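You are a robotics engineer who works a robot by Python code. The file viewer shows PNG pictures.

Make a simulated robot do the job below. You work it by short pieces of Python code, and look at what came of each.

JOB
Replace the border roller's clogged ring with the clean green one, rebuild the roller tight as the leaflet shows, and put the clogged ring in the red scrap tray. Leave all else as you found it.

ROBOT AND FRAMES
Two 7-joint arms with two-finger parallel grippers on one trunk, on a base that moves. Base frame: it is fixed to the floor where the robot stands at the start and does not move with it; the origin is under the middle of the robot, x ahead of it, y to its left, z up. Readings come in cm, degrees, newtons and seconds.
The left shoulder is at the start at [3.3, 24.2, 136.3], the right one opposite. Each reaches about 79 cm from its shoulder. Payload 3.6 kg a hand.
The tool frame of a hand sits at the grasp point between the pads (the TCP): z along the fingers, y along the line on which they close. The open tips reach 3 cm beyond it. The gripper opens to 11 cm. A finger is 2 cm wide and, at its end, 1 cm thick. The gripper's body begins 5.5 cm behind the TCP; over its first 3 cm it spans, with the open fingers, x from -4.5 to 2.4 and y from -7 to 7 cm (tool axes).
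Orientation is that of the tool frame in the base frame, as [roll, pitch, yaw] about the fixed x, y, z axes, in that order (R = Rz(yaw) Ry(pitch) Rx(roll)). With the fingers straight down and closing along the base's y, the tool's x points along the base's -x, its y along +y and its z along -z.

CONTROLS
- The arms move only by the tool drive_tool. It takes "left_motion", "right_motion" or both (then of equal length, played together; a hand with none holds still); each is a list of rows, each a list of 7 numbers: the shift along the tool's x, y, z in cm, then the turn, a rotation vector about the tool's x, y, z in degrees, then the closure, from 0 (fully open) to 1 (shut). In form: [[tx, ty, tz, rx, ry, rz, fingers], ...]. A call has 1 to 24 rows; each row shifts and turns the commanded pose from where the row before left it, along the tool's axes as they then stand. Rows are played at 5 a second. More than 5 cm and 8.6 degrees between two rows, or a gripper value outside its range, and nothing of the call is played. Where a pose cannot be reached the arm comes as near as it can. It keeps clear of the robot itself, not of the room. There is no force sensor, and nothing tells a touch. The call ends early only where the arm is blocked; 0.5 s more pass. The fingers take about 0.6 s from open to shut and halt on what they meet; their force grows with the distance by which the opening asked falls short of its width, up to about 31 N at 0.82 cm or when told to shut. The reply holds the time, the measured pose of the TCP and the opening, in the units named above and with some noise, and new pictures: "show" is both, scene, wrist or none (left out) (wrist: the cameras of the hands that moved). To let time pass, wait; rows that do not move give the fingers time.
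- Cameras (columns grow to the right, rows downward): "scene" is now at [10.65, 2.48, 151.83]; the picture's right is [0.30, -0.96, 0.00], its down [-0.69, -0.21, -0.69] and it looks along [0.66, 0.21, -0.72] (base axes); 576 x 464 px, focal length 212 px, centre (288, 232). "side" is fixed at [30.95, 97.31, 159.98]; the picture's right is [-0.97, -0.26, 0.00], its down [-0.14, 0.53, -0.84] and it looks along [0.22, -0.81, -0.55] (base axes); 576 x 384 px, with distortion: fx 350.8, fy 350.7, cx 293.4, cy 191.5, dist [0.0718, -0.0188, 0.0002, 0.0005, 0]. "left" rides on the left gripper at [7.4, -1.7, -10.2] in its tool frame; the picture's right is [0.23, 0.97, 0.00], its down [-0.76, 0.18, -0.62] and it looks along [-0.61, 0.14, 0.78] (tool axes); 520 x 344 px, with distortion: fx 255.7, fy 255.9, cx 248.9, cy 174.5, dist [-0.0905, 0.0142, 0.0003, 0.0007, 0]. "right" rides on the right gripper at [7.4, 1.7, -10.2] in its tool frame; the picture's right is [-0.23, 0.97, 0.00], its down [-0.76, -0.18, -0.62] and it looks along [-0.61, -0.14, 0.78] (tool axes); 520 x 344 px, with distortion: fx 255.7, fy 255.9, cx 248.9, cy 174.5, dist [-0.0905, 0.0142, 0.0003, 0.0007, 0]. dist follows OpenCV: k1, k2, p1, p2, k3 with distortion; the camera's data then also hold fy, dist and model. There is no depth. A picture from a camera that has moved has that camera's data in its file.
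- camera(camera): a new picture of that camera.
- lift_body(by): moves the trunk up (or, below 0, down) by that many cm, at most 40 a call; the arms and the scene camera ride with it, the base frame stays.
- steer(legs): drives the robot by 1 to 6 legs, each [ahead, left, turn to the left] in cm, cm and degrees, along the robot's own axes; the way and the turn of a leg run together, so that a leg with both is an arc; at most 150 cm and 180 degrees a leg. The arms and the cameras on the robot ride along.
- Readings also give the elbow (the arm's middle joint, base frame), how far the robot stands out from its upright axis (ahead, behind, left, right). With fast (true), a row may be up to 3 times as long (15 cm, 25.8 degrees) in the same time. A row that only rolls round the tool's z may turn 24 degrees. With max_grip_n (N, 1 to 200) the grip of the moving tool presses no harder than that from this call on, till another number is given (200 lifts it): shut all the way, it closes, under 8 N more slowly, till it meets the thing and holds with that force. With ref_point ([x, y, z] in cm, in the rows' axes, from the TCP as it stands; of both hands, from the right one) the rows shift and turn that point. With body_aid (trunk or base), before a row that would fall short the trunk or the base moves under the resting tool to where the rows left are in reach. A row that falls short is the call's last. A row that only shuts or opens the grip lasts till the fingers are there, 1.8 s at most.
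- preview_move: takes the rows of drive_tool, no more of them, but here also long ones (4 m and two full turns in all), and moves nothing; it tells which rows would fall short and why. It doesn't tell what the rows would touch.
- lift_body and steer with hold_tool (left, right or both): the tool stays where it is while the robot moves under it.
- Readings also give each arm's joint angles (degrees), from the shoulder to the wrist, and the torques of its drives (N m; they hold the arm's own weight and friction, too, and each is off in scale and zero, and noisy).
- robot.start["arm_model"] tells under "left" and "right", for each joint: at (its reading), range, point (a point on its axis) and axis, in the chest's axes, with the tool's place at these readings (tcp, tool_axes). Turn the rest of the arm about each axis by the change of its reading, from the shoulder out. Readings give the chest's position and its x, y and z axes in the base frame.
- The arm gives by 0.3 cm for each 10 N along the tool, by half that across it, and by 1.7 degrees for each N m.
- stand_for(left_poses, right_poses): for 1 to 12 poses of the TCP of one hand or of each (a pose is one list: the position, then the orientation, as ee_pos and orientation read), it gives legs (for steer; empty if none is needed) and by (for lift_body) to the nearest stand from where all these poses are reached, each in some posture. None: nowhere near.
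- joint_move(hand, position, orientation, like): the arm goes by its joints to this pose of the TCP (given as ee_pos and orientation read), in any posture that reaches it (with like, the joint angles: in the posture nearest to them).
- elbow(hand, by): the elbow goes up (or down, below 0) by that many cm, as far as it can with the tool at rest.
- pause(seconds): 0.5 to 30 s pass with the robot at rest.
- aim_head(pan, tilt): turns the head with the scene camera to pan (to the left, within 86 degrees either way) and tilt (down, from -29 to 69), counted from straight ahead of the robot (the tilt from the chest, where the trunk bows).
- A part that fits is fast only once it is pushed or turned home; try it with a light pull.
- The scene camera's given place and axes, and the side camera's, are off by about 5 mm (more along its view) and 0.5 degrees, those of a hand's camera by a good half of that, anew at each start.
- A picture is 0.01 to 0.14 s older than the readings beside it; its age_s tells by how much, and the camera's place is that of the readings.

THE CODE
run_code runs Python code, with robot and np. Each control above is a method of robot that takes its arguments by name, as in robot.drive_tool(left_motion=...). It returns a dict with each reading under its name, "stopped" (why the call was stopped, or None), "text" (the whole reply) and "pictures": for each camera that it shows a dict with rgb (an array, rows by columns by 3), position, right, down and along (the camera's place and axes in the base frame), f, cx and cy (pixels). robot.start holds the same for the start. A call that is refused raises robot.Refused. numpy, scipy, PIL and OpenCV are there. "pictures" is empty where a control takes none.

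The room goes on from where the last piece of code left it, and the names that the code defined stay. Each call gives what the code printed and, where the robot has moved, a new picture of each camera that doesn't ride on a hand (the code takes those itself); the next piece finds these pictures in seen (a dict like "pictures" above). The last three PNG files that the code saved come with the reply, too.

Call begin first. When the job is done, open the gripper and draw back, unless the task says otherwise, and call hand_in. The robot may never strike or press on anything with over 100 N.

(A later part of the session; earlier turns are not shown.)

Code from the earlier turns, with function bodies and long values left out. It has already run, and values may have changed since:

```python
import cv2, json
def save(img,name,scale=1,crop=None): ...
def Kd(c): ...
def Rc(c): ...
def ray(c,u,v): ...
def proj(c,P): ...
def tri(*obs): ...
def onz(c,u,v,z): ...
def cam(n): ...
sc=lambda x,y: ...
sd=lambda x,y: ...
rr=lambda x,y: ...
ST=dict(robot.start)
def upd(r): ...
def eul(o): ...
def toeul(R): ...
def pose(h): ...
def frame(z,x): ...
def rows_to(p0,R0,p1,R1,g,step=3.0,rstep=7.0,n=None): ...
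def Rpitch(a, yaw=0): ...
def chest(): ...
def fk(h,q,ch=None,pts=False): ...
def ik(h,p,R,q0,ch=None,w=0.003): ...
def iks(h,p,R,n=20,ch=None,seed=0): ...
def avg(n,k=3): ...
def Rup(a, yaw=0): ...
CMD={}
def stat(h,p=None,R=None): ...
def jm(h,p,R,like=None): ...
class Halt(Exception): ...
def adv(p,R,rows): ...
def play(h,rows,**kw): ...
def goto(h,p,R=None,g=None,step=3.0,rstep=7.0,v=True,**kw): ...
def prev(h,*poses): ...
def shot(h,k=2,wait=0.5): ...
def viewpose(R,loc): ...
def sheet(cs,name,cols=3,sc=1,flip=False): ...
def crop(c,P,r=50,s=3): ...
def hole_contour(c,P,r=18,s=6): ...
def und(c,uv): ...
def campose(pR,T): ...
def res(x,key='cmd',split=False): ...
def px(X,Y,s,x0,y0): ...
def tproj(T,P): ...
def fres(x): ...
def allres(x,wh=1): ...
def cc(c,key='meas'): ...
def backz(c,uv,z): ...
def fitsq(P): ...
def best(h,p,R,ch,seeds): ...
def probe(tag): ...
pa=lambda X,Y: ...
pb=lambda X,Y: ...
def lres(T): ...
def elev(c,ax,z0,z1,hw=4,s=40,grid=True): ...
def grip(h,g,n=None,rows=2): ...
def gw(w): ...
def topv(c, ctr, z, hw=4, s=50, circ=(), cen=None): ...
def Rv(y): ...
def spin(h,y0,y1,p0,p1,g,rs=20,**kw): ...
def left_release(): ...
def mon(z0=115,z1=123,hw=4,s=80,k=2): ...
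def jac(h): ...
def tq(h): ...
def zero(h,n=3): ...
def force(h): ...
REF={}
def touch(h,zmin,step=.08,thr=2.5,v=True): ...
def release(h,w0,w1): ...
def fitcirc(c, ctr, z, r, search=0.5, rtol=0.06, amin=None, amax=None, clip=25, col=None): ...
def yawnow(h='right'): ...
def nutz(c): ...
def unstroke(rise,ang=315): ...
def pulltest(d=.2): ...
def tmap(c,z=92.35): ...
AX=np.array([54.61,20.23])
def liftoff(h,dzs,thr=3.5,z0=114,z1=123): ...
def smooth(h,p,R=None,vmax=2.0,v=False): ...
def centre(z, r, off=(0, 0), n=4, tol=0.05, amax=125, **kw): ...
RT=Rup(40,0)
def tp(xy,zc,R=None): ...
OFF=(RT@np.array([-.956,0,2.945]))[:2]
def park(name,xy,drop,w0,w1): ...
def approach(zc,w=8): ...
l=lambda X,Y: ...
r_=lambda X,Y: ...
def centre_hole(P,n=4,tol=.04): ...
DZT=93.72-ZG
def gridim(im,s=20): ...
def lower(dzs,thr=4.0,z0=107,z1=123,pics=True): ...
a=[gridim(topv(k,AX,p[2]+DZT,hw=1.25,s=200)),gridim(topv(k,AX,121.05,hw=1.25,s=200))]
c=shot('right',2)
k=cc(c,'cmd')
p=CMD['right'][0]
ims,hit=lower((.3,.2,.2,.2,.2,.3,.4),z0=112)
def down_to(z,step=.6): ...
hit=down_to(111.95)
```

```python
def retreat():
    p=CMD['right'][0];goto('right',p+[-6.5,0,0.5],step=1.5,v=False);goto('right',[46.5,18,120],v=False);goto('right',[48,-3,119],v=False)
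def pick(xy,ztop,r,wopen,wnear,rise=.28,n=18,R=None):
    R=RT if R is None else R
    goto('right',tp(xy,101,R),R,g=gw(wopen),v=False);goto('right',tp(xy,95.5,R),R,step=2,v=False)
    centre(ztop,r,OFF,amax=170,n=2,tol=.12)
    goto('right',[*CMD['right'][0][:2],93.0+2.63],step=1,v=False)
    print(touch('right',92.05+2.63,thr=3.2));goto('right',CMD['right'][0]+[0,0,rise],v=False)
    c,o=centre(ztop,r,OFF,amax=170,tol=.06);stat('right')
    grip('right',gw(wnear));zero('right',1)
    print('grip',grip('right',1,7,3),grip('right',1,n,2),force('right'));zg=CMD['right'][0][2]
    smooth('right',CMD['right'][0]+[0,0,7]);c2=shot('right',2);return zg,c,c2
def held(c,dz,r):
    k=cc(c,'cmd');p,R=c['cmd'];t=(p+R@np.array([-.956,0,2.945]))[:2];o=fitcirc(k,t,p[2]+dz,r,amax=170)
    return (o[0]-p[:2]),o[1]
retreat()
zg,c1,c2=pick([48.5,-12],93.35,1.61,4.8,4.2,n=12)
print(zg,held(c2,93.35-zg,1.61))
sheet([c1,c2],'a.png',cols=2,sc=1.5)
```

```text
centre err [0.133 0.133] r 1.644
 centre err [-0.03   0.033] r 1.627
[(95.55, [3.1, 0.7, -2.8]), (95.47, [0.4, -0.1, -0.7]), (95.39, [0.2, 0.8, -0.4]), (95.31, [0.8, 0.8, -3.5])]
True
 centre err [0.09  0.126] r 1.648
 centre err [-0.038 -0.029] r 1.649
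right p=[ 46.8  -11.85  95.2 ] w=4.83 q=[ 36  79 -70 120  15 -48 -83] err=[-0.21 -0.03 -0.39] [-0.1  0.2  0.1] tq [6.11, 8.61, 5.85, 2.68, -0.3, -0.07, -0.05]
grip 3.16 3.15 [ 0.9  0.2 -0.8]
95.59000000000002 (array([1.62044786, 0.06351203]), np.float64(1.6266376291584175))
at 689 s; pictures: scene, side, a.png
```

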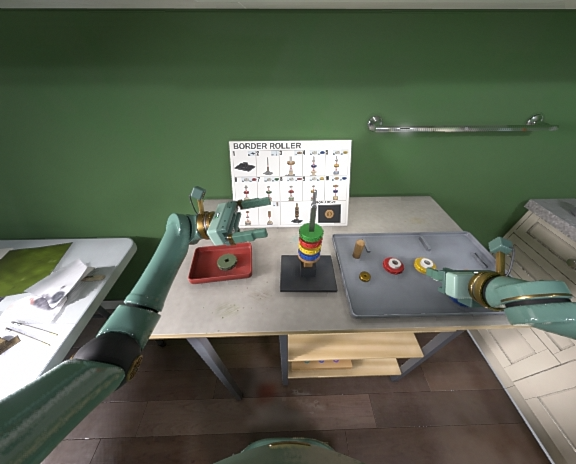

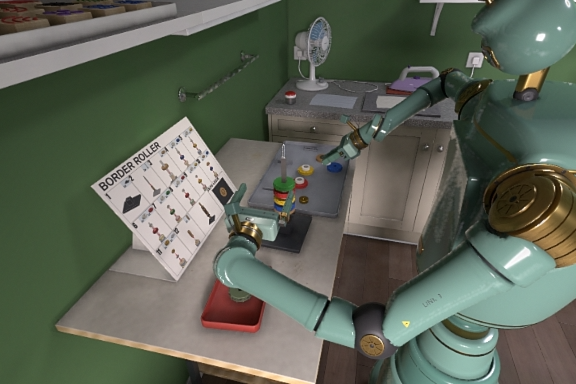

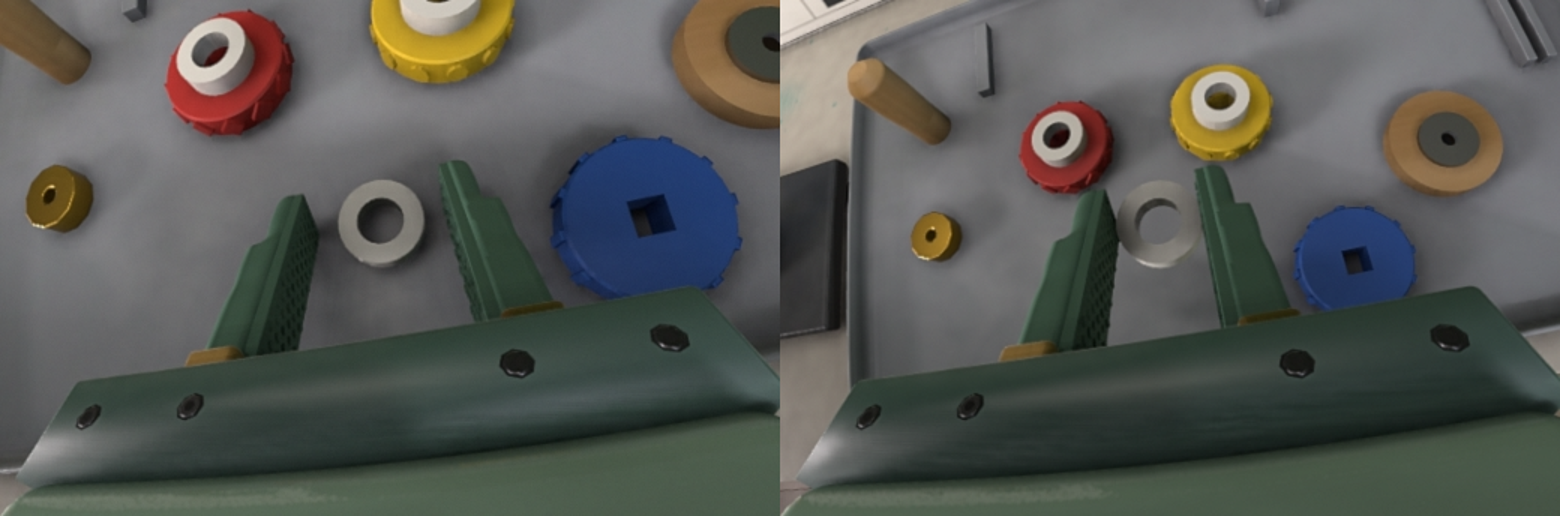

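```python
def hover(zc=121.9):
    smooth('right',[47.5,-4,117],RT,vmax=2.5);smooth('right',tp(AX-[2,8],124),RT,vmax=2.5);smooth('right',tp(AX+[0,.03],123),RT);smooth('right',tp(AX+[0,.03],zc),RT,v=True)
def tipcheck(off,name=None):
    c=shot('right',2);k=cc(c,'cmd');p=CMD['right'][0];t=p[:2]+off
    o=fitcirc(k,t,121.05,.33,search=.4,rtol=.03);im=topv(k,t,121.05,hw=1.25,s=200,circ=(.33,),cen=o[0]);cv2.drawMarker(im,(250,250),(255,0,0),cv2.MARKER_CROSS,20)
    print('tip err',(o[0]-t).round(3),round(o[2],2));return o[0]-t,im
OFFH=np.array([1.62,.05])
hover();e,i1=tipcheck(OFFH);m1=mon(116,124,s=62.5)
zero('right',2);ims,hit=lower((.3,.3,.4,.8,.8,.8),pics=False)
e,i2=tipcheck(OFFH);m2=mon(115,123,s=62.5)
sheet([i1,m1,i2,m2],'a.png',cols=2)
```

```text
right p=[ 52.92  20.2  123.99] w=3.15 q=[  93   22  -72  116   92 -131  -52] err=[-0.05 -0.06 -0.54] [-0.1 -0.   0.1] tq [13.14, 0.29, 6.83, 0.69, -0.54, -0.38, 0.0]
tip err [-0.164 -0.064] 4.88
124.23 [ 0.2 -0.4 -0.4] 3.15 | 123.93 [ 1.4 -0.4 -1.4] 3.15 | 123.53 [-1.3 -0.6  0.8] 3.15 | 122.73 [-0.4  0.1  0.9] 3.15 | 121.93 [-1.  -0.1  0.5] 3.15 | 121.13 [-1.  -0.4  0.2] 3.15 | 
tip err [0.41 0.2 ] 5.0
at 704 s; pictures: scene, side, a.png
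```

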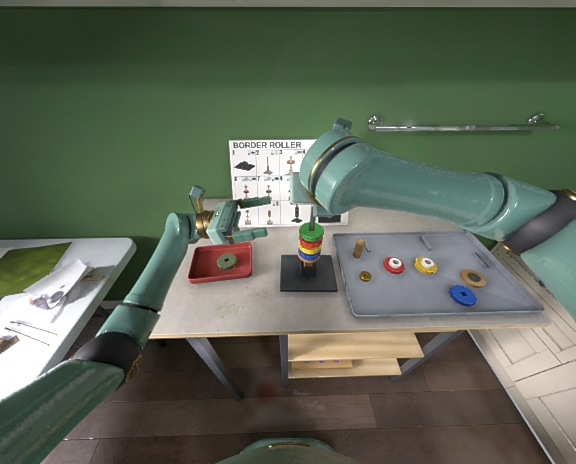

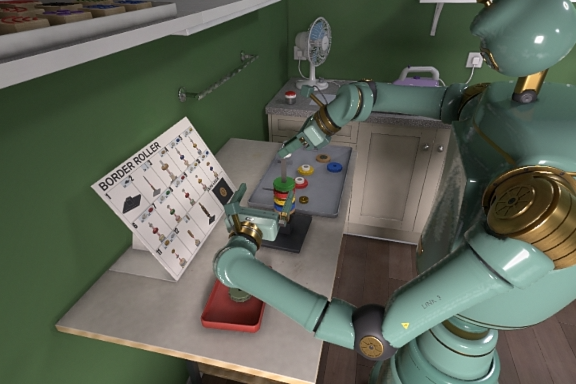

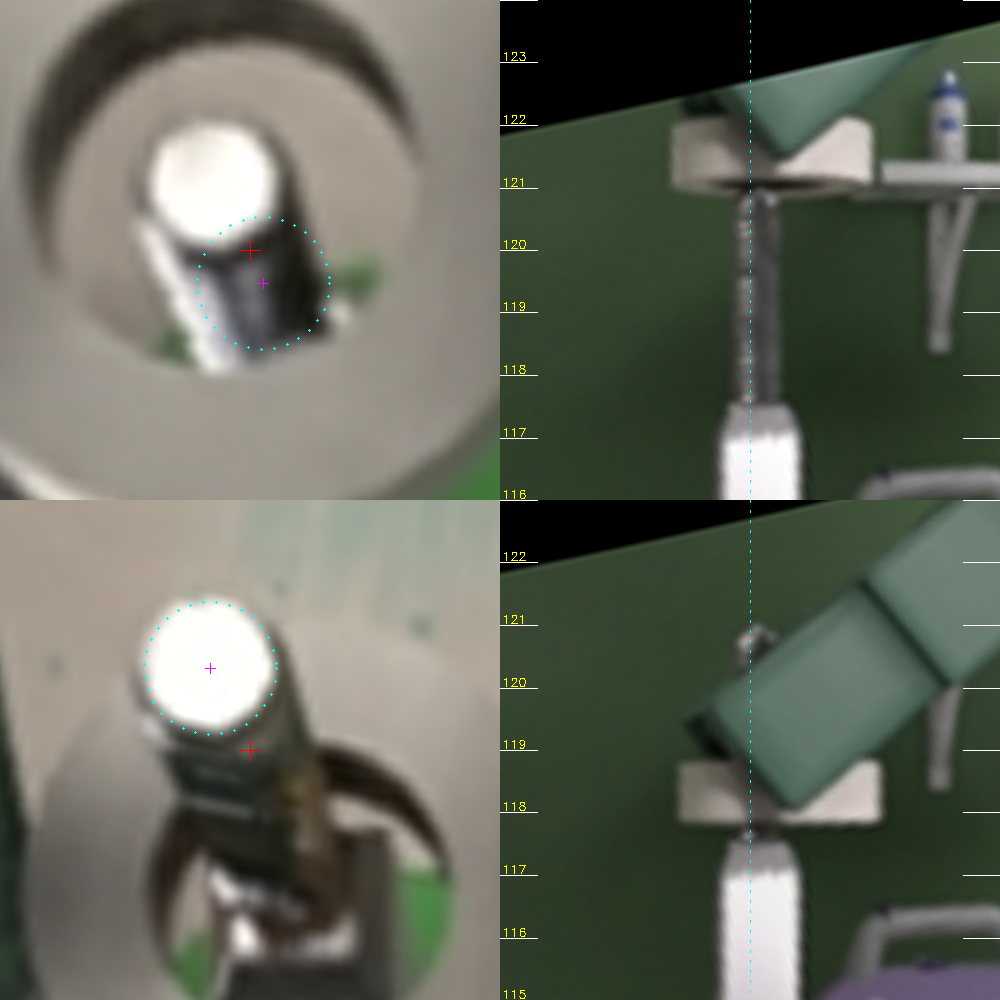

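```python
def tipcheck(off,zerr=0):
    c=shot('right',2);p,R=CMD['right'];k=cc(c,(p+[0,0,zerr],R));t=p[:2]+off
    im=topv(k,t,121.05,hw=1.25,s=200);g=im.astype(np.float32).min(2)
    ker=np.zeros((161,161),np.float32);cv2.circle(ker,(80,80),78,-1,-1);cv2.circle(ker,(80,80),62,1,-1);ker[ker<0]*=(ker>0).sum()/(ker<0).sum()
    sc_=cv2.filter2D(g,-1,ker);sc_[:110]=sc_[-110:]=0;sc_[:,:110]=sc_[:,-110:]=0;Y,X=np.unravel_index(sc_.argmax(),sc_.shape)
    e=np.array([250-Y,250-X])/200;cv2.circle(im,(int(X),int(Y)),66,(0,255,255),1);cv2.drawMarker(im,(250,250),(255,0,0),cv2.MARKER_CROSS,20)
    print('tip err',e.round(3),'meas-cmd',(pose('right')[0]-p).round(2));return e,im
goto('right',CMD['right'][0]+[.27,.15,0.1],v=False)
e,i2=tipcheck(OFFH);m2=mon(115,123,s=62.5)
sheet([i2,m2],'a.png',cols=2);stat('right');print(ST['right_elbow'],ST['chest position'])
```

```text
tip err [ 0.05 -0.02] meas-cmd [-0.18 -0.07 -0.33]
right p=[ 53.06  20.34 120.9 ] w=3.15 q=[  89   22  -74  117   86 -128  -53] err=[-0.18 -0.07 -0.33] [-0.1 -0.   0. ] tq [13.15, 0.26, 7.13, 1.3, -0.57, -0.42, -0.02]
[37.74, -7.85, 126.04] [5.8, 25.7, 128.26]
at 705 s; pictures: scene, side, a.png
```

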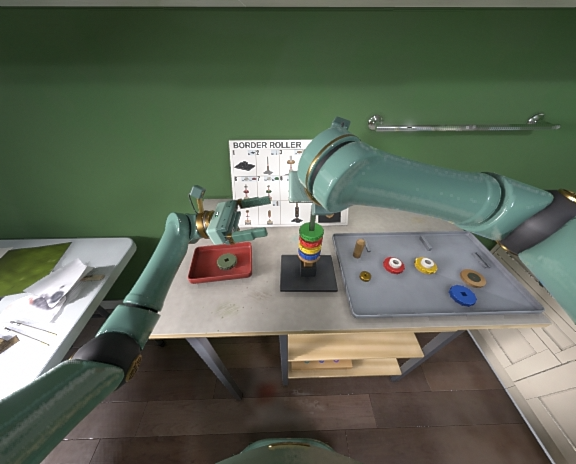

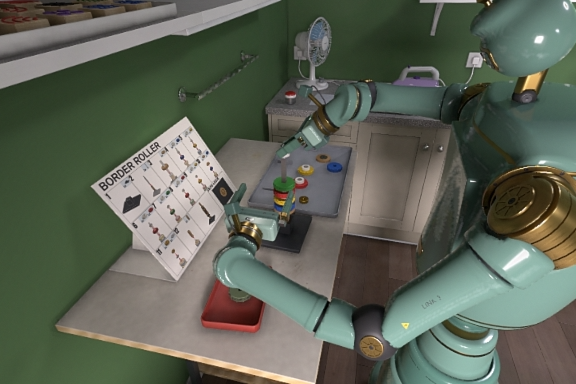

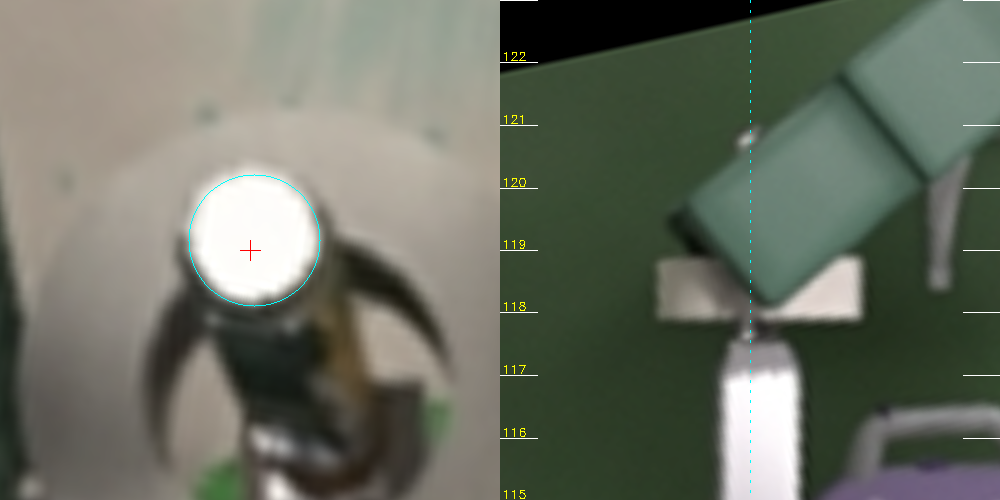

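```python
zero('right',2);ims,hit=lower((.3,.2,.2,.2,.3,.4),z0=112)
if not hit: hit=down_to(113.4)
if not hit:
    print(touch('right',112.1,thr=3));goto('right',CMD['right'][0]+[0,0,.2]);release('right',3.15,5.0)
    goto('right',CMD['right'][0]+[0,0,.6],v=False)
    save(mon(103,123,s=45,hw=6),'a.png');save(shot('right')['rgb'],'b.png',2)
else: save(mon(103,123,s=45,hw=6),'a.png')
```

```text
120.93 [ 1.7  0.9 -1.1] 3.15 | 120.73 [ 1.7  0.5 -0.4] 3.15 | 120.53 [ 0.4  1.1 -0. ] 3.15 | 120.33 [-0.4  0.  -0.1] 3.15 | 120.03 [-1.7 -0.7  1. ] 3.15 | 119.63 [-0.8 -0.   0.3] 3.15 | 
119.06 [-0.2 -0.3  0.3] 3.15 | 118.49 [ 0.4  1.1 -0.1] 3.15 | 117.93 [-0.7 -0.5  0.1] 3.15 | 117.36 [ 0.1  0.6 -0.1] 3.15 | 116.8 [-0.7  0.1  0.6] 3.15 | 116.23 [-0.9  0.2  0.5] 3.15 | 115.66 [-1.7  0.3  0.5] 3.15 | 115.1 [-3.8 -0.7  2.2] 3.15 | 114.53 [-0.9 -0.1  0.1] 3.15 | 113.97 [-1.3  1.   1.3] 3.15 | 113.4 [-0.9 -0.   0.7] 3.15 | 
[(113.32, [0.2, 0.4, -0.5]), (113.24, [1.6, 0.1, -1.6]), (113.16, [0.7, -0.3, -1.5]), (113.08, [1.2, 0.6, -1.5]), (113.0, [1.7, 0.6, -2.4]), (112.92, [0.6, -0.4, -2.7]), (112.84, [0.5, -0.0, -4.7])]
True
right p=[ 53.    20.36 112.73] w=3.15 q=[  78   24  -80  118   69 -121  -55] err=[-0.24 -0.05 -0.31] [-0.2 -0.2 -0. ] tq [12.24, -1.37, 6.26, 1.74, -0.08, -0.09, -0.02]
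at 724 s; pictures: scene, side, a.png, b.png
```

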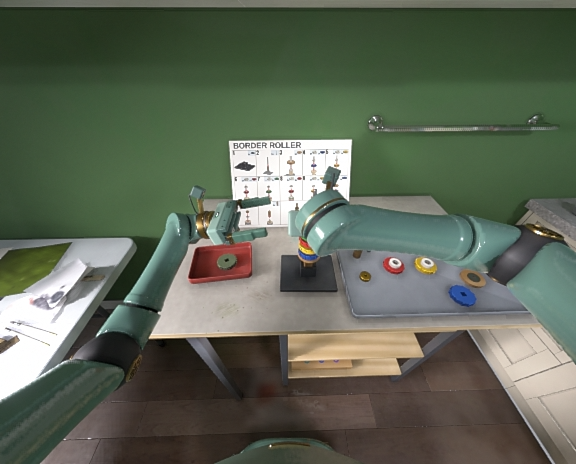

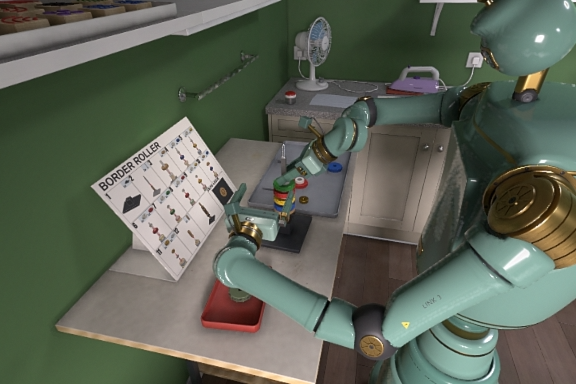

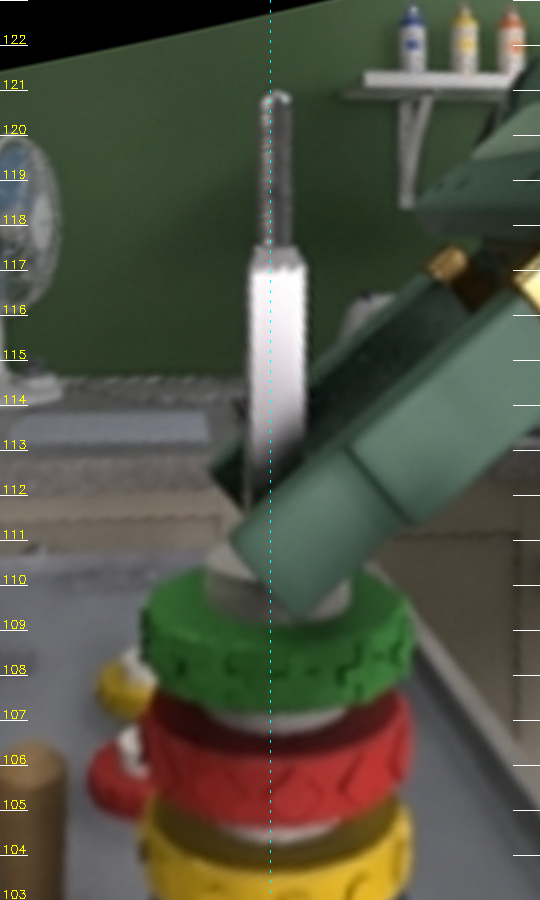

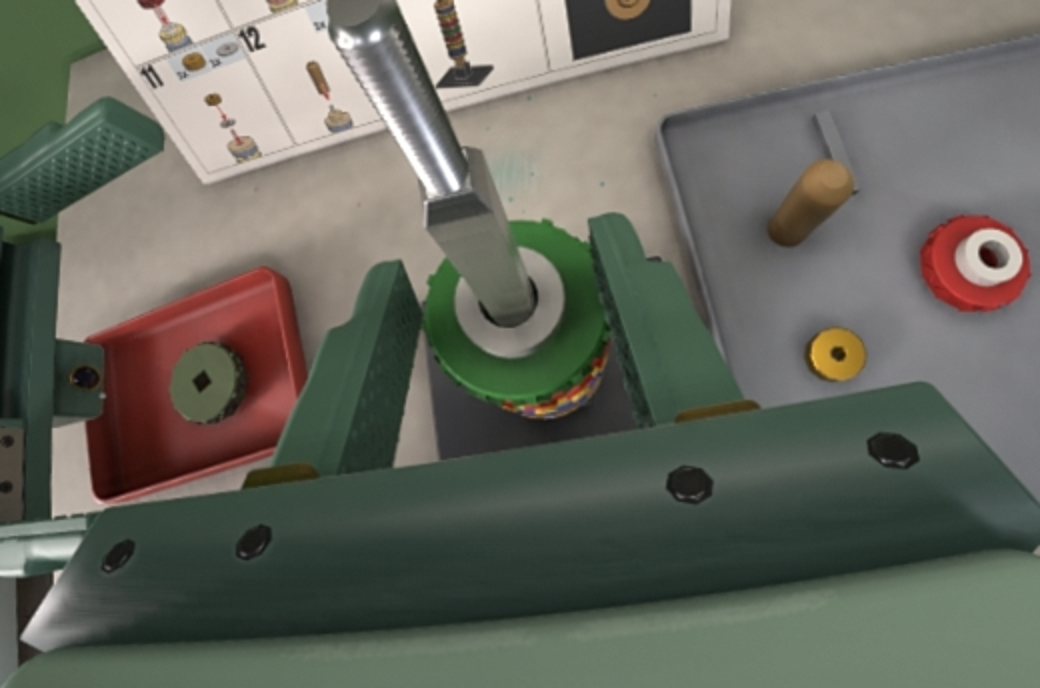

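```python
def retreat():
    p=CMD['right'][0];goto('right',p+[-6,0,0.5],step=1.5,v=False);goto('right',[48,14,121],v=False);goto('right',[52,-3,118],v=False)
    q,e=ik('right',np.array([53,-6,112.]),RT,np.array([80,60,-75,120,55,-75,-88.]));jm('right',[53,-6,112],RT,q)
retreat()
zg,c1,c2=pick([57,-6.3],94.75,1.61,7.5,6.8,rise=.25)
print(zg,held(c2,94.75-zg,1.61),held(c2,93.75-zg,2.85))
def holeview(c,dz):
    p=c['cmd'][0];return gridim(topv(cc(c,'cmd'),p[:2]+OFF,p[2]+dz,hw=1.25,s=200))
sheet([c1,c2],'a.png',cols=2,sc=1.5)
sheet([holeview(c2,92.35-zg),holeview(REF['red_off'],110.7-113.45)],'b.png',cols=2)
```

```text
right p=[ 52.98  -5.95 112.03] w=5.05 q=[ 75  73 -77 128  59 -74 -94] err=[-0.02  0.05  0.03] [-0.1 -0.2  0.2] tq [8.66, 2.27, 7.18, 1.07, -0.51, -0.05, 0.0]
 centre err [-0.182  0.035] r 1.606
 centre err [-0.12   0.056] r 1.61
[(95.55, [-2.3, -0.3, 1.3]), (95.47, [-0.4, 0.0, -0.8]), (95.39, [-0.6, -0.4, 0.3]), (95.31, [-0.4, 0.2, 0.8]), (95.23, [2.1, 0.2, -2.3]), (95.15, [1.9, 0.1, -1.9]), (95.07, [-0.9, -0.5, 0.7]), (94.99, [2.5, 0.3, -3.0]), (94.91, [0.0, -0.1, -3.3])]
True
 centre err [-0.02  0.07] r 1.61
 centre err [0.01 0.04] r 1.61
right p=[55.14 -6.31 95.18] w=7.51 q=[ 56  63 -82 109  26 -55 -87] err=[-0.08 -0.08  0.02] [-0.1 -0.2  0.1] tq [9.7, 5.78, 6.63, 2.41, -0.41, 0.01, 0.03]
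grip 5.88 5.82 [-0.8  0.3  0.2]
95.16000000000003 (array([ 1.68149593, -0.02      ]), np.float64(1.61)) (array([ 1.77593923, -0.01367734]), np.float64(2.851930533616293))
at 748 s; pictures: scene, side, a.png, b.png
```

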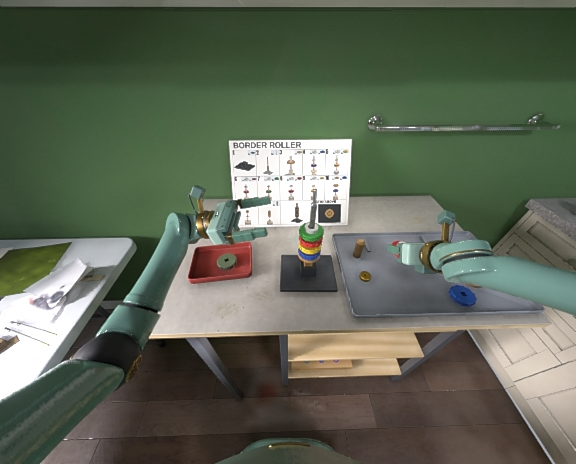

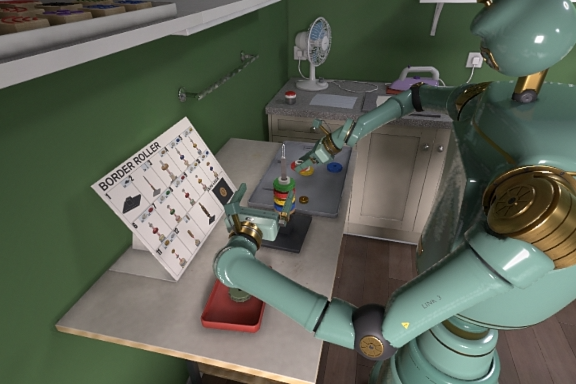

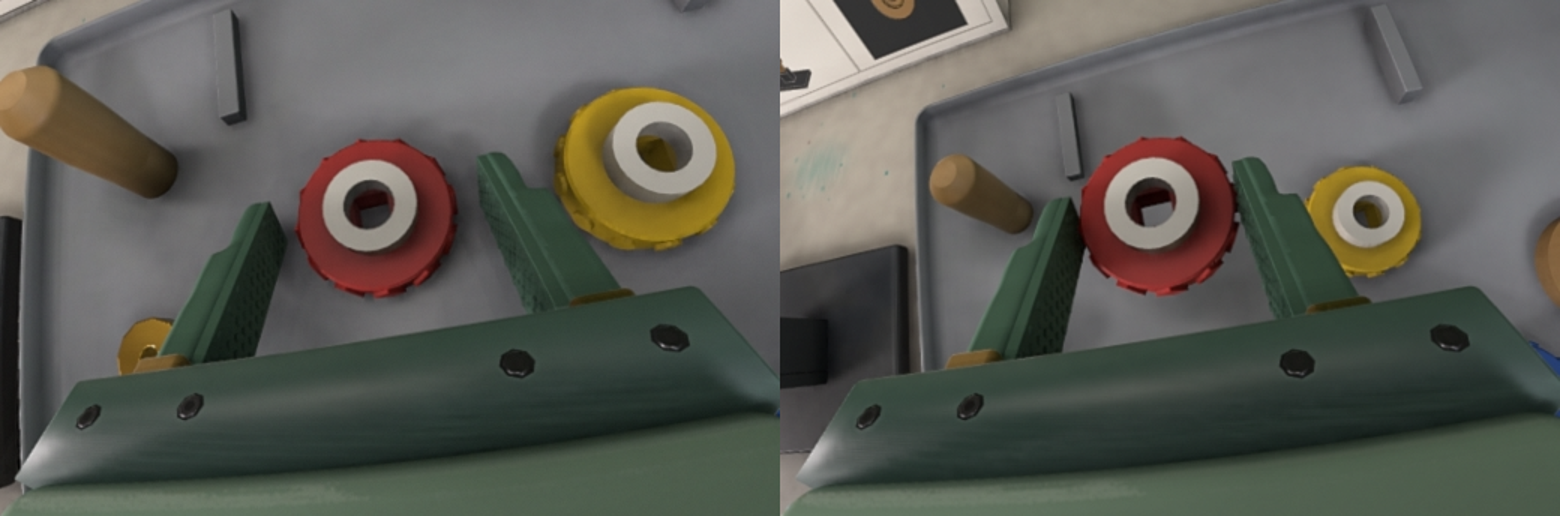

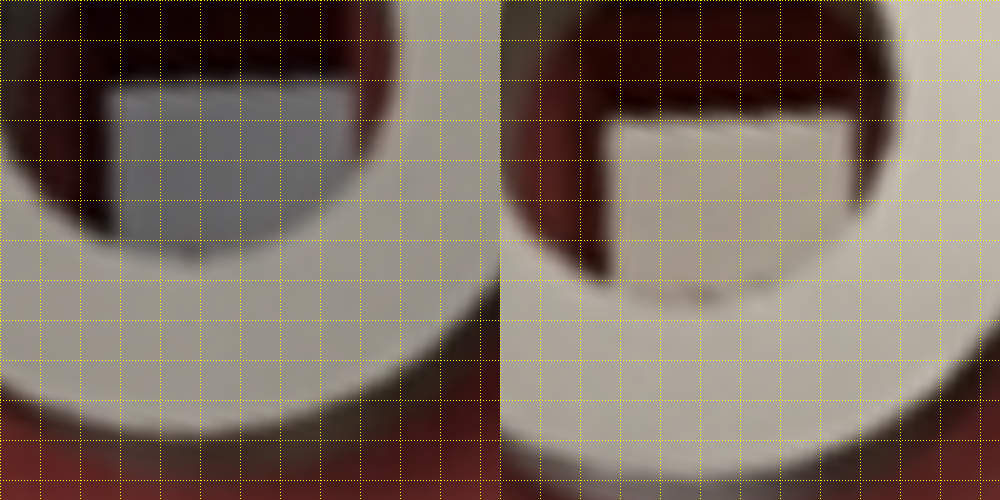

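```python
def hover(off,zc=121.9,R=None):
    R=RT if R is None else R
    t=np.r_[AX+[0.03,.04]-off,0]
    smooth('right',[53,-4,117],RT,vmax=2.5);smooth('right',tp(AX-[1,8],124.5),RT,vmax=2.5);smooth('right',t+[0,0,126],R);smooth('right',t+[0,0,zc+2.63],R,v=True)
OFFH=np.array([1.78,.03])
hover(OFFH,R=Rup(40,-.7));e,i1=tipcheck(OFFH);m1=mon(116,124,s=62.5)
sheet([i1,m1],'a.png',cols=2)
```

```text
right p=[ 52.97  20.19 124.55] w=5.82 q=[ 103   24  -82  116   93 -120  -52] err=[ 0.11 -0.05  0.02] [-0.1  0.2  0.4] tq [13.44, 0.77, 7.34, -0.44, -0.67, -0.4, 0.0]
tip err [0.7 0.5] meas-cmd [ 0.11 -0.05  0.03]
at 756 s; pictures: scene, side, a.png
```

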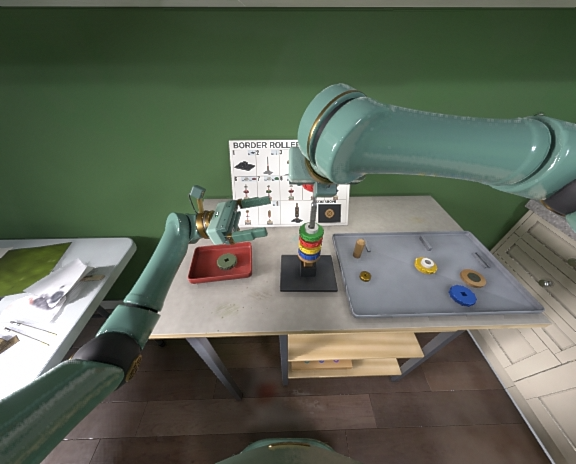

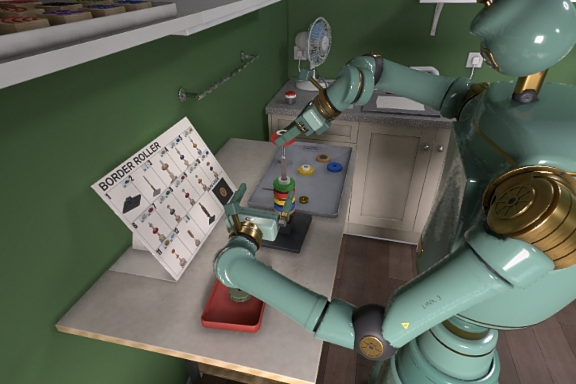

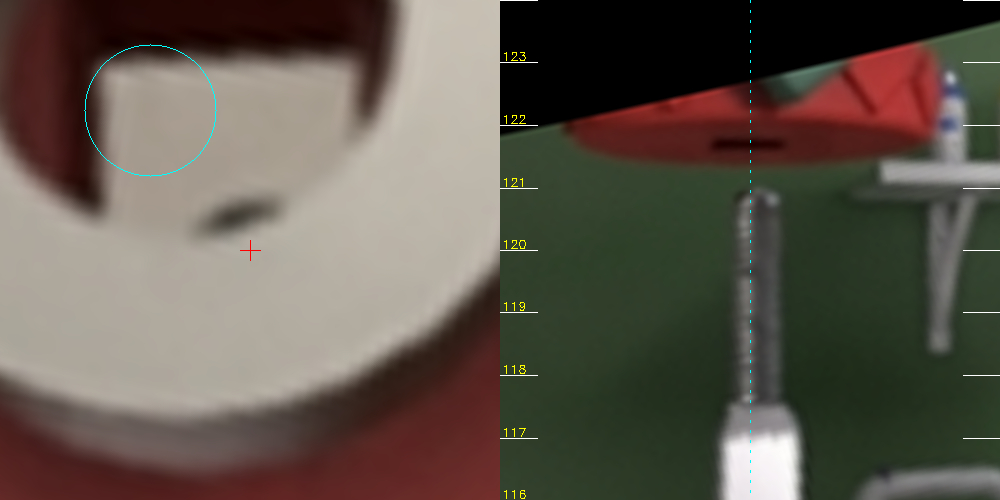

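```python
goto('right',CMD['right'][0]+[-.14,0,-.3],v=False)
zero('right',2);ims,hit=lower((.3,.3,.4,.8,.8,.8),pics=False)
e,i2=tipcheck(OFFH);m2=mon(115,123,s=62.5)
sheet([i2,m2],'a.png',cols=2)
```

```text
123.93 [-0.  -0.2 -0.2] 5.82 | 123.63 [ 1.3  0.9 -0.3] 5.82 | 123.23 [-0.2 -1.3 -0.2] 5.82 | 122.43 [-1.1 -0.6  0.3] 5.82 | 121.63 [-0.6  0.1  0.6] 5.82 | 120.83 [0.4 0.1 0.2] 5.82 | 
tip err [0.07  0.035] meas-cmd [ 0.16 -0.16  0.13]
at 762 s; pictures: scene, side, a.png
```

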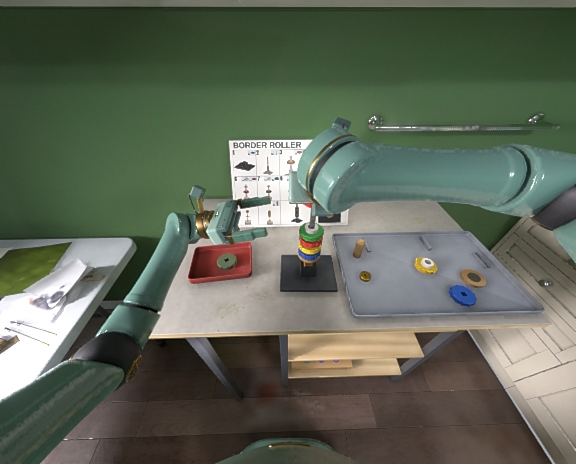

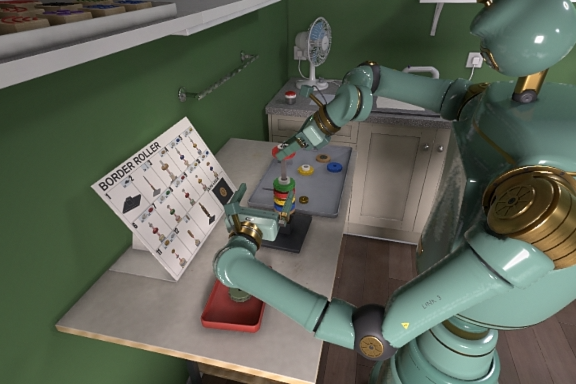

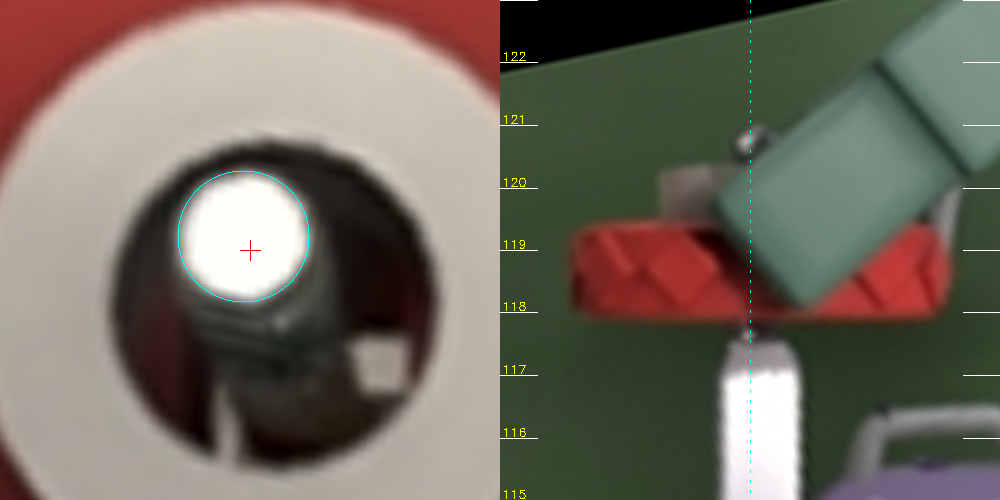

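```python
goto('right',CMD['right'][0]+[.02,.03,0],v=False)
zero('right',2);ims,hit=lower((.3,.2,.2,.2,.2,.3,.4,.4,.3,.3),z0=112)
if not hit: hit=down_to(114.1)
if not hit:
    print(touch('right',112.9,thr=3.2));goto('right',CMD['right'][0]+[0,0,.12]);release('right',5.85,7.6)
    m=mon(103,123,s=45,hw=6);save(m,'a.png')
    retreat()
    zg,c1,c2=pick([57,-16],94.75,1.61,7.5,6.8,rise=.27)
    print(zg,held(c2,94.75-zg,1.61),held(c2,93.75-zg,2.81))
    sheet([c1,c2],'b.png',cols=2,sc=1.5)
    sheet([holeview(c2,92.35-zg),holeview(REF['yel_off'],112.95-115.65)],'c.png',cols=2)
else: save(mon(103,123,s=45,hw=6),'a.png')
```

```text
120.53 [-0.6 -1.1  0.1] 5.82 | 120.33 [-0.7 -0.   0.8] 5.82 | 120.13 [0.3 0.5 0.3] 5.82 | 119.93 [-0.2 -0.5 -0.2] 5.82 | 119.73 [-0.5 -1.1 -0.4] 5.82 | 119.43 [ 0.4 -0.4 -0.9] 5.82 | 119.03 [-0.2 -0.8 -0.1] 5.82 | 118.63 [ 1.2  0.4 -0.5] 5.82 | 118.33 [-0.2  0.2 -0.1] 5.82 | 118.03 [-0.7  0.5  0.6] 5.82 | 
117.47 [-1.  -1.1 -0.4] 5.82 | 116.91 [-1.6 -0.6  0.3] 5.82 | 116.35 [-1.9 -0.6  0.4] 5.82 | 115.78 [-1.9 -0.2  0.4] 5.82 | 115.22 [-1.5  0.4 -0.3] 5.82 | 114.66 [-3.2 -0.8  0.9] 5.82 | 114.1 [-3.1 -0.7  1.4] 5.82 | 
[(114.02, [0.5, -0.2, -0.9]), (113.94, [1.7, 1.4, -0.9]), (113.86, [0.9, 1.1, -1.0]), (113.78, [0.4, 0.9, -1.2]), (113.7, [0.8, 0.6, -0.6]), (113.62, [2.0, 1.3, -1.3]), (113.54, [1.7, 1.2, -1.4]), (113.46, [0.2, 0.5, -1.1]), (113.38, [-0.1, 0.8, -3.7])]
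True
right p=[ 52.66  20.1  113.44] w=5.82 q=[  91   24  -91  118   74 -114  -49] err=[-0.08 -0.17 -0.06] [-0.1  0.   0.2] tq [13.02, -0.38, 6.58, 0.84, -0.21, -0.24, 0.05]
right p=[ 53.05  -5.95 111.93] w=7.58 q=[ 76  73 -78 128  59 -74 -94] err=[ 0.05  0.05 -0.07] [-0.1  0.2  0. ] tq [9.18, 3.44, 7.11, 1.1, -0.47, -0.08, 0.04]
 centre err [-0.112  0.291] r 1.608
 centre err [-0.097  0.002] r 1.611
[(95.55, [-0.9, -0.5, 0.7]), (95.47, [1.6, -0.3, -1.0]), (95.39, [-0.2, -0.8, 0.5]), (95.31, [2.5, -0.2, -1.3]), (95.23, [2.1, -0.2, -1.3]), (95.15, [2.7, -0.2, -2.2]), (95.07, [4.1, -0.2, -2.6]), (94.99, [2.1, -0.1, -3.0]), (94.91, [2.3, -0.2, -5.1])]
True
 centre err [-0.119 -0.019] r 1.604
 centre err [-0.13  -0.021] r 1.601
 centre err [ 0.008 -0.115] r 1.608
 centre err [-0.053  0.09 ] r 1.596
right p=[ 55.27 -16.04  95.39] w=7.58 q=[ 55  72 -81 101  27 -35 -99] err=[ 0.16 -0.14  0.21] [0.1 0.2 0.1] tq [8.52, 6.57, 6.86, 1.98, -0.25, 0.14, -0.06]
grip 5.86 5.81 [-2.7 -0.5  2.2]
95.17999999999999 (array([ 1.64512264, -0.01726431]), np.float64(1.5899415426573338)) (array([ 1.6454255 , -0.02487372]), np.float64(2.8219694495998073))
at 807 s; pictures: scene, side, a.png, b.png, c.png
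```

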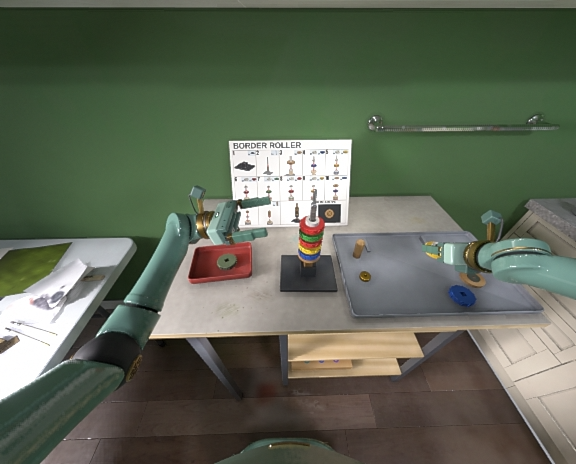

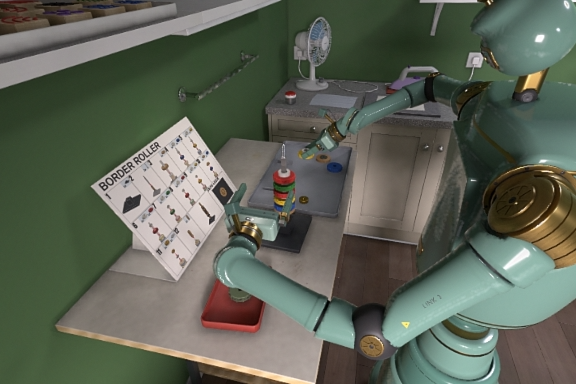

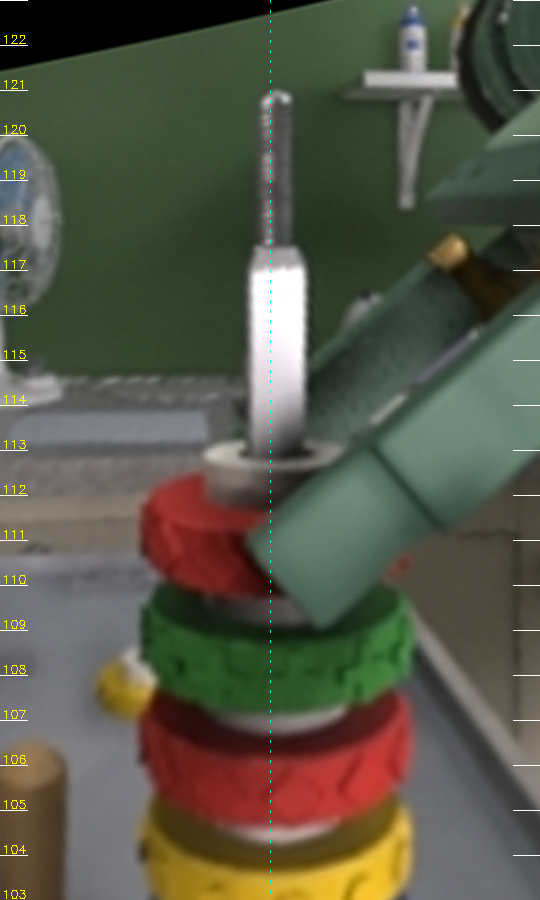

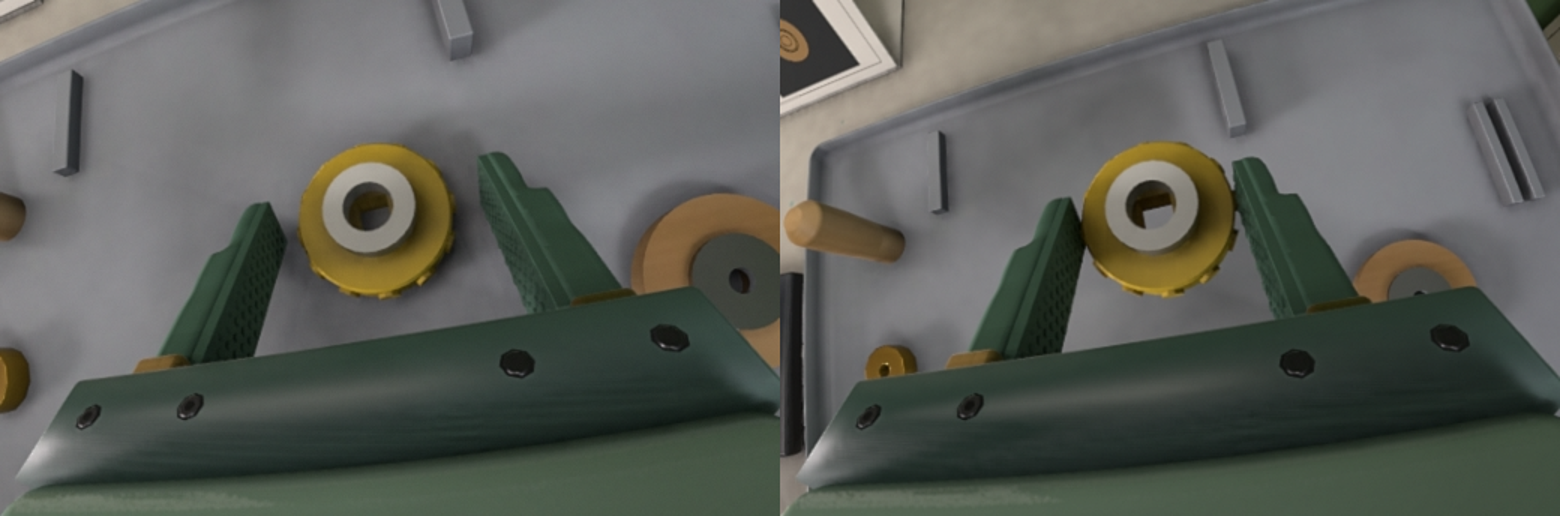

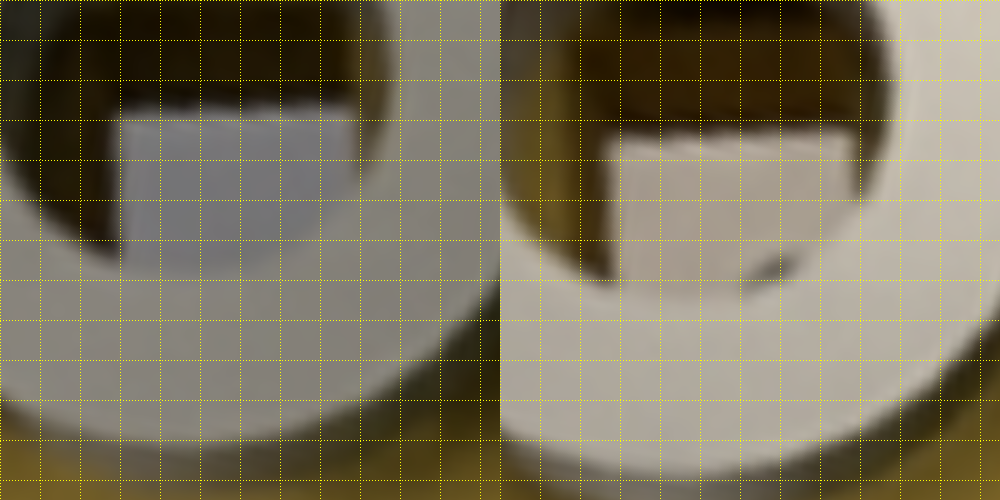

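```python
OFFH=np.array([1.68,.01])
hover(OFFH,zc=121.7,R=Rup(40,-.2));e,i1=tipcheck(OFFH);m1=mon(116,124,s=62.5)
sheet([i1,m1],'a.png',cols=2)
```

```text
right p=[ 53.02  20.11 124.55] w=5.81 q=[ 103   24  -83  116   92 -119  -53] err=[ 0.06 -0.15  0.22] [ 0.1 -0.2  0.2] tq [13.69, 0.02, 6.85, -1.29, -0.71, -0.48, 0.06]
tip err [0.59 0.48] meas-cmd [ 0.07 -0.15  0.22]
at 816 s; pictures: scene, side, a.png
```

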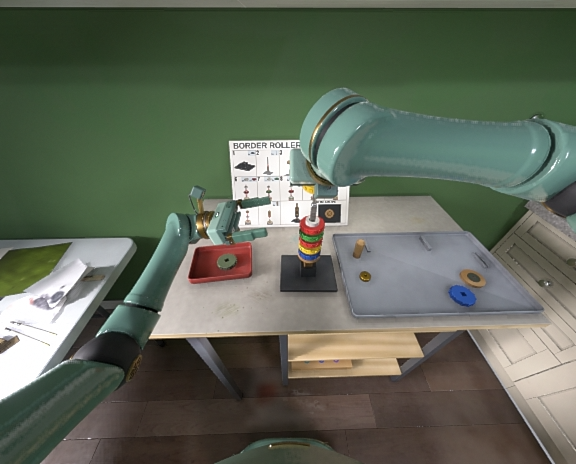

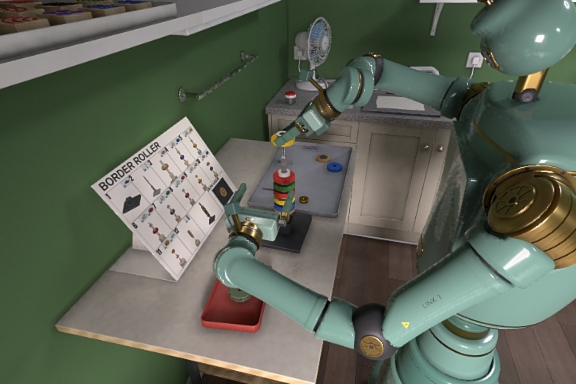

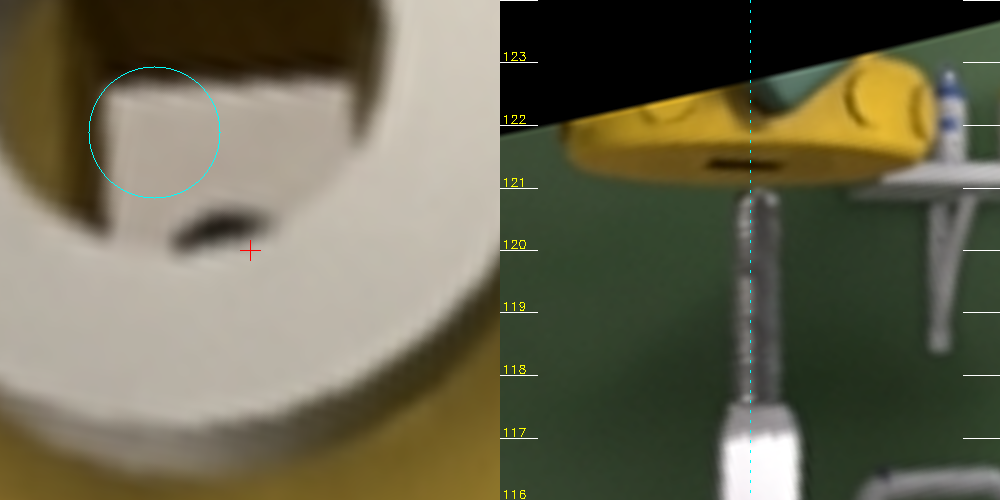

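```python
goto('right',CMD['right'][0]+[-.2,.06,-.1],v=False)
zero('right',2);ims,hit=lower((.3,.3,.4,.8,.8,.7),pics=False)
e,i2=tipcheck(OFFH);m2=mon(115,123,s=62.5)
sheet([i2,m2],'a.png',cols=2)
```

```text
123.93 [-1.1 -0.2  0.9] 5.81 | 123.63 [0.3 1.9 0.5] 5.81 | 123.23 [-1.4 -0.6  0.7] 5.81 | 122.43 [-1.4  0.7  1.4] 5.81 | 121.63 [-1.7 -0.9  0.9] 5.81 | 120.93 [-1.4  0.   1.4] 5.81 | 
tip err [0.22  0.005] meas-cmd [ 0.03 -0.06  0.  ]
at 822 s; pictures: scene, side, a.png
```

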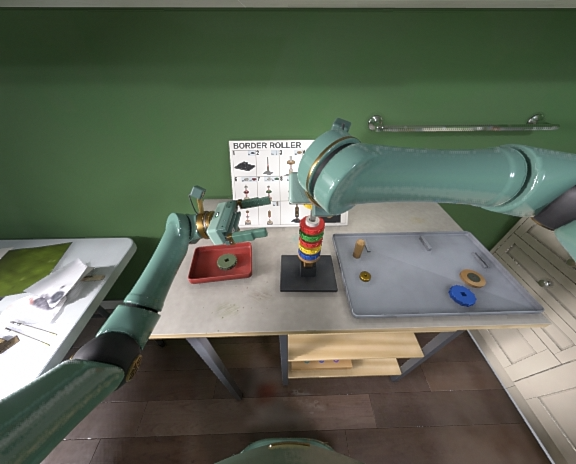

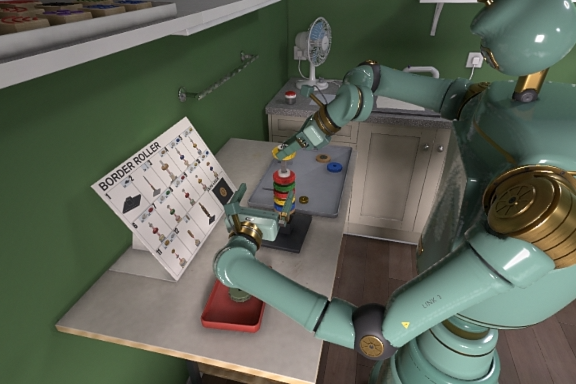

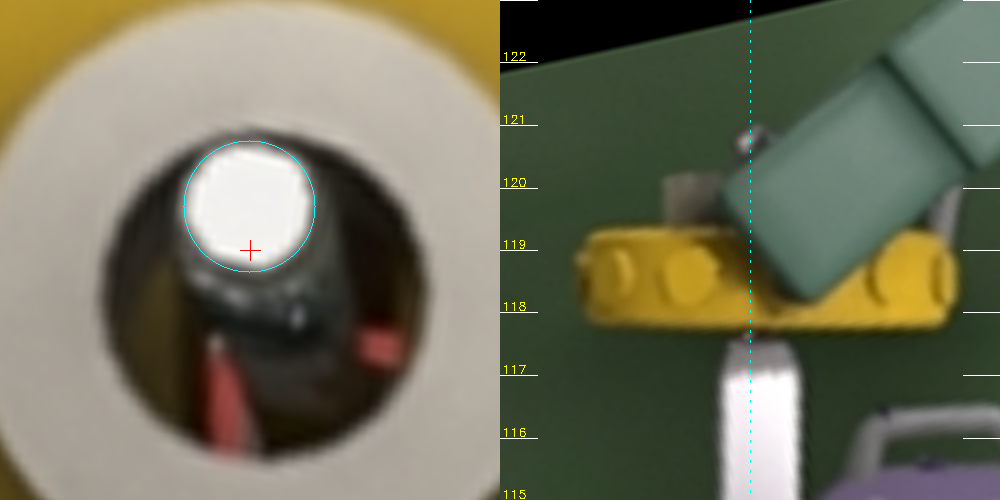

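```python
goto('right',CMD['right'][0]+[.12,0,0],v=False)
zero('right',2);ims,hit=lower((.2,.2,.2,.2,.2,.3,.4,.4,.3,.3),z0=112)
if not hit: hit=down_to(116.6)
if not hit:
    print(touch('right',115.4,thr=3.2));goto('right',CMD['right'][0]+[0,0,.12]);release('right',5.85,7.6)
    retreat()
save(mon(103,123,s=45,hw=6),'a.png')
```

```text
120.73 [ 0.1 -0.2 -0.2] 5.81 | 120.53 [-0.2  0.9  0.3] 5.81 | 120.33 [-1.1  0.2  1.2] 5.81 | 120.13 [-1.   0.3 -0.1] 5.81 | 119.93 [-0.9 -0.1  0.3] 5.81 | 119.63 [ 0.4  1.2 -0. ] 5.81 | 119.23 [0.4 1.4 0.1] 5.81 | 118.83 [-2.2  0.   1.7] 5.81 | 118.53 [-1.2  1.   0.9] 5.81 | 118.23 [-0.3  0.8  0.1] 5.81 | 
117.69 [-0.8 -0.   1.1] 5.81 | 117.14 [-2.5  0.3  1.9] 5.81 | 116.6 [ 0.3  0.8 -0.4] 5.81 | 
[(116.52, [0.7, -0.8, -1.6]), (116.44, [-0.5, -0.4, 0.2]), (116.36, [-1.1, -1.1, 0.0]), (116.28, [-0.8, -0.6, -0.7]), (116.2, [0.7, 0.0, -1.2]), (116.12, [1.7, 0.6, -1.8]), (116.04, [-0.2, -0.4, -0.5]), (115.96, [-3.0, -1.7, 0.1]), (115.88, [-0.8, 0.0, -4.1])]
True
right p=[ 52.87  20.28 115.96] w=5.81 q=[  93   24  -89  118   77 -115  -50] err=[-0.01 -0.04 -0.04] [-0.  -0.2  0.1] tq [13.19, -0.19, 6.41, 0.74, -0.19, -0.14, -0.06]
right p=[ 53.03  -5.88 112.05] w=7.62 q=[ 76  73 -78 128  59 -73 -94] err=[0.03 0.12 0.05] [-0.  -0.2 -0.1] tq [8.94, 3.37, 6.53, 1.56, -0.46, -0.02, 0.09]
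at 844 s; pictures: scene, side, a.png
```

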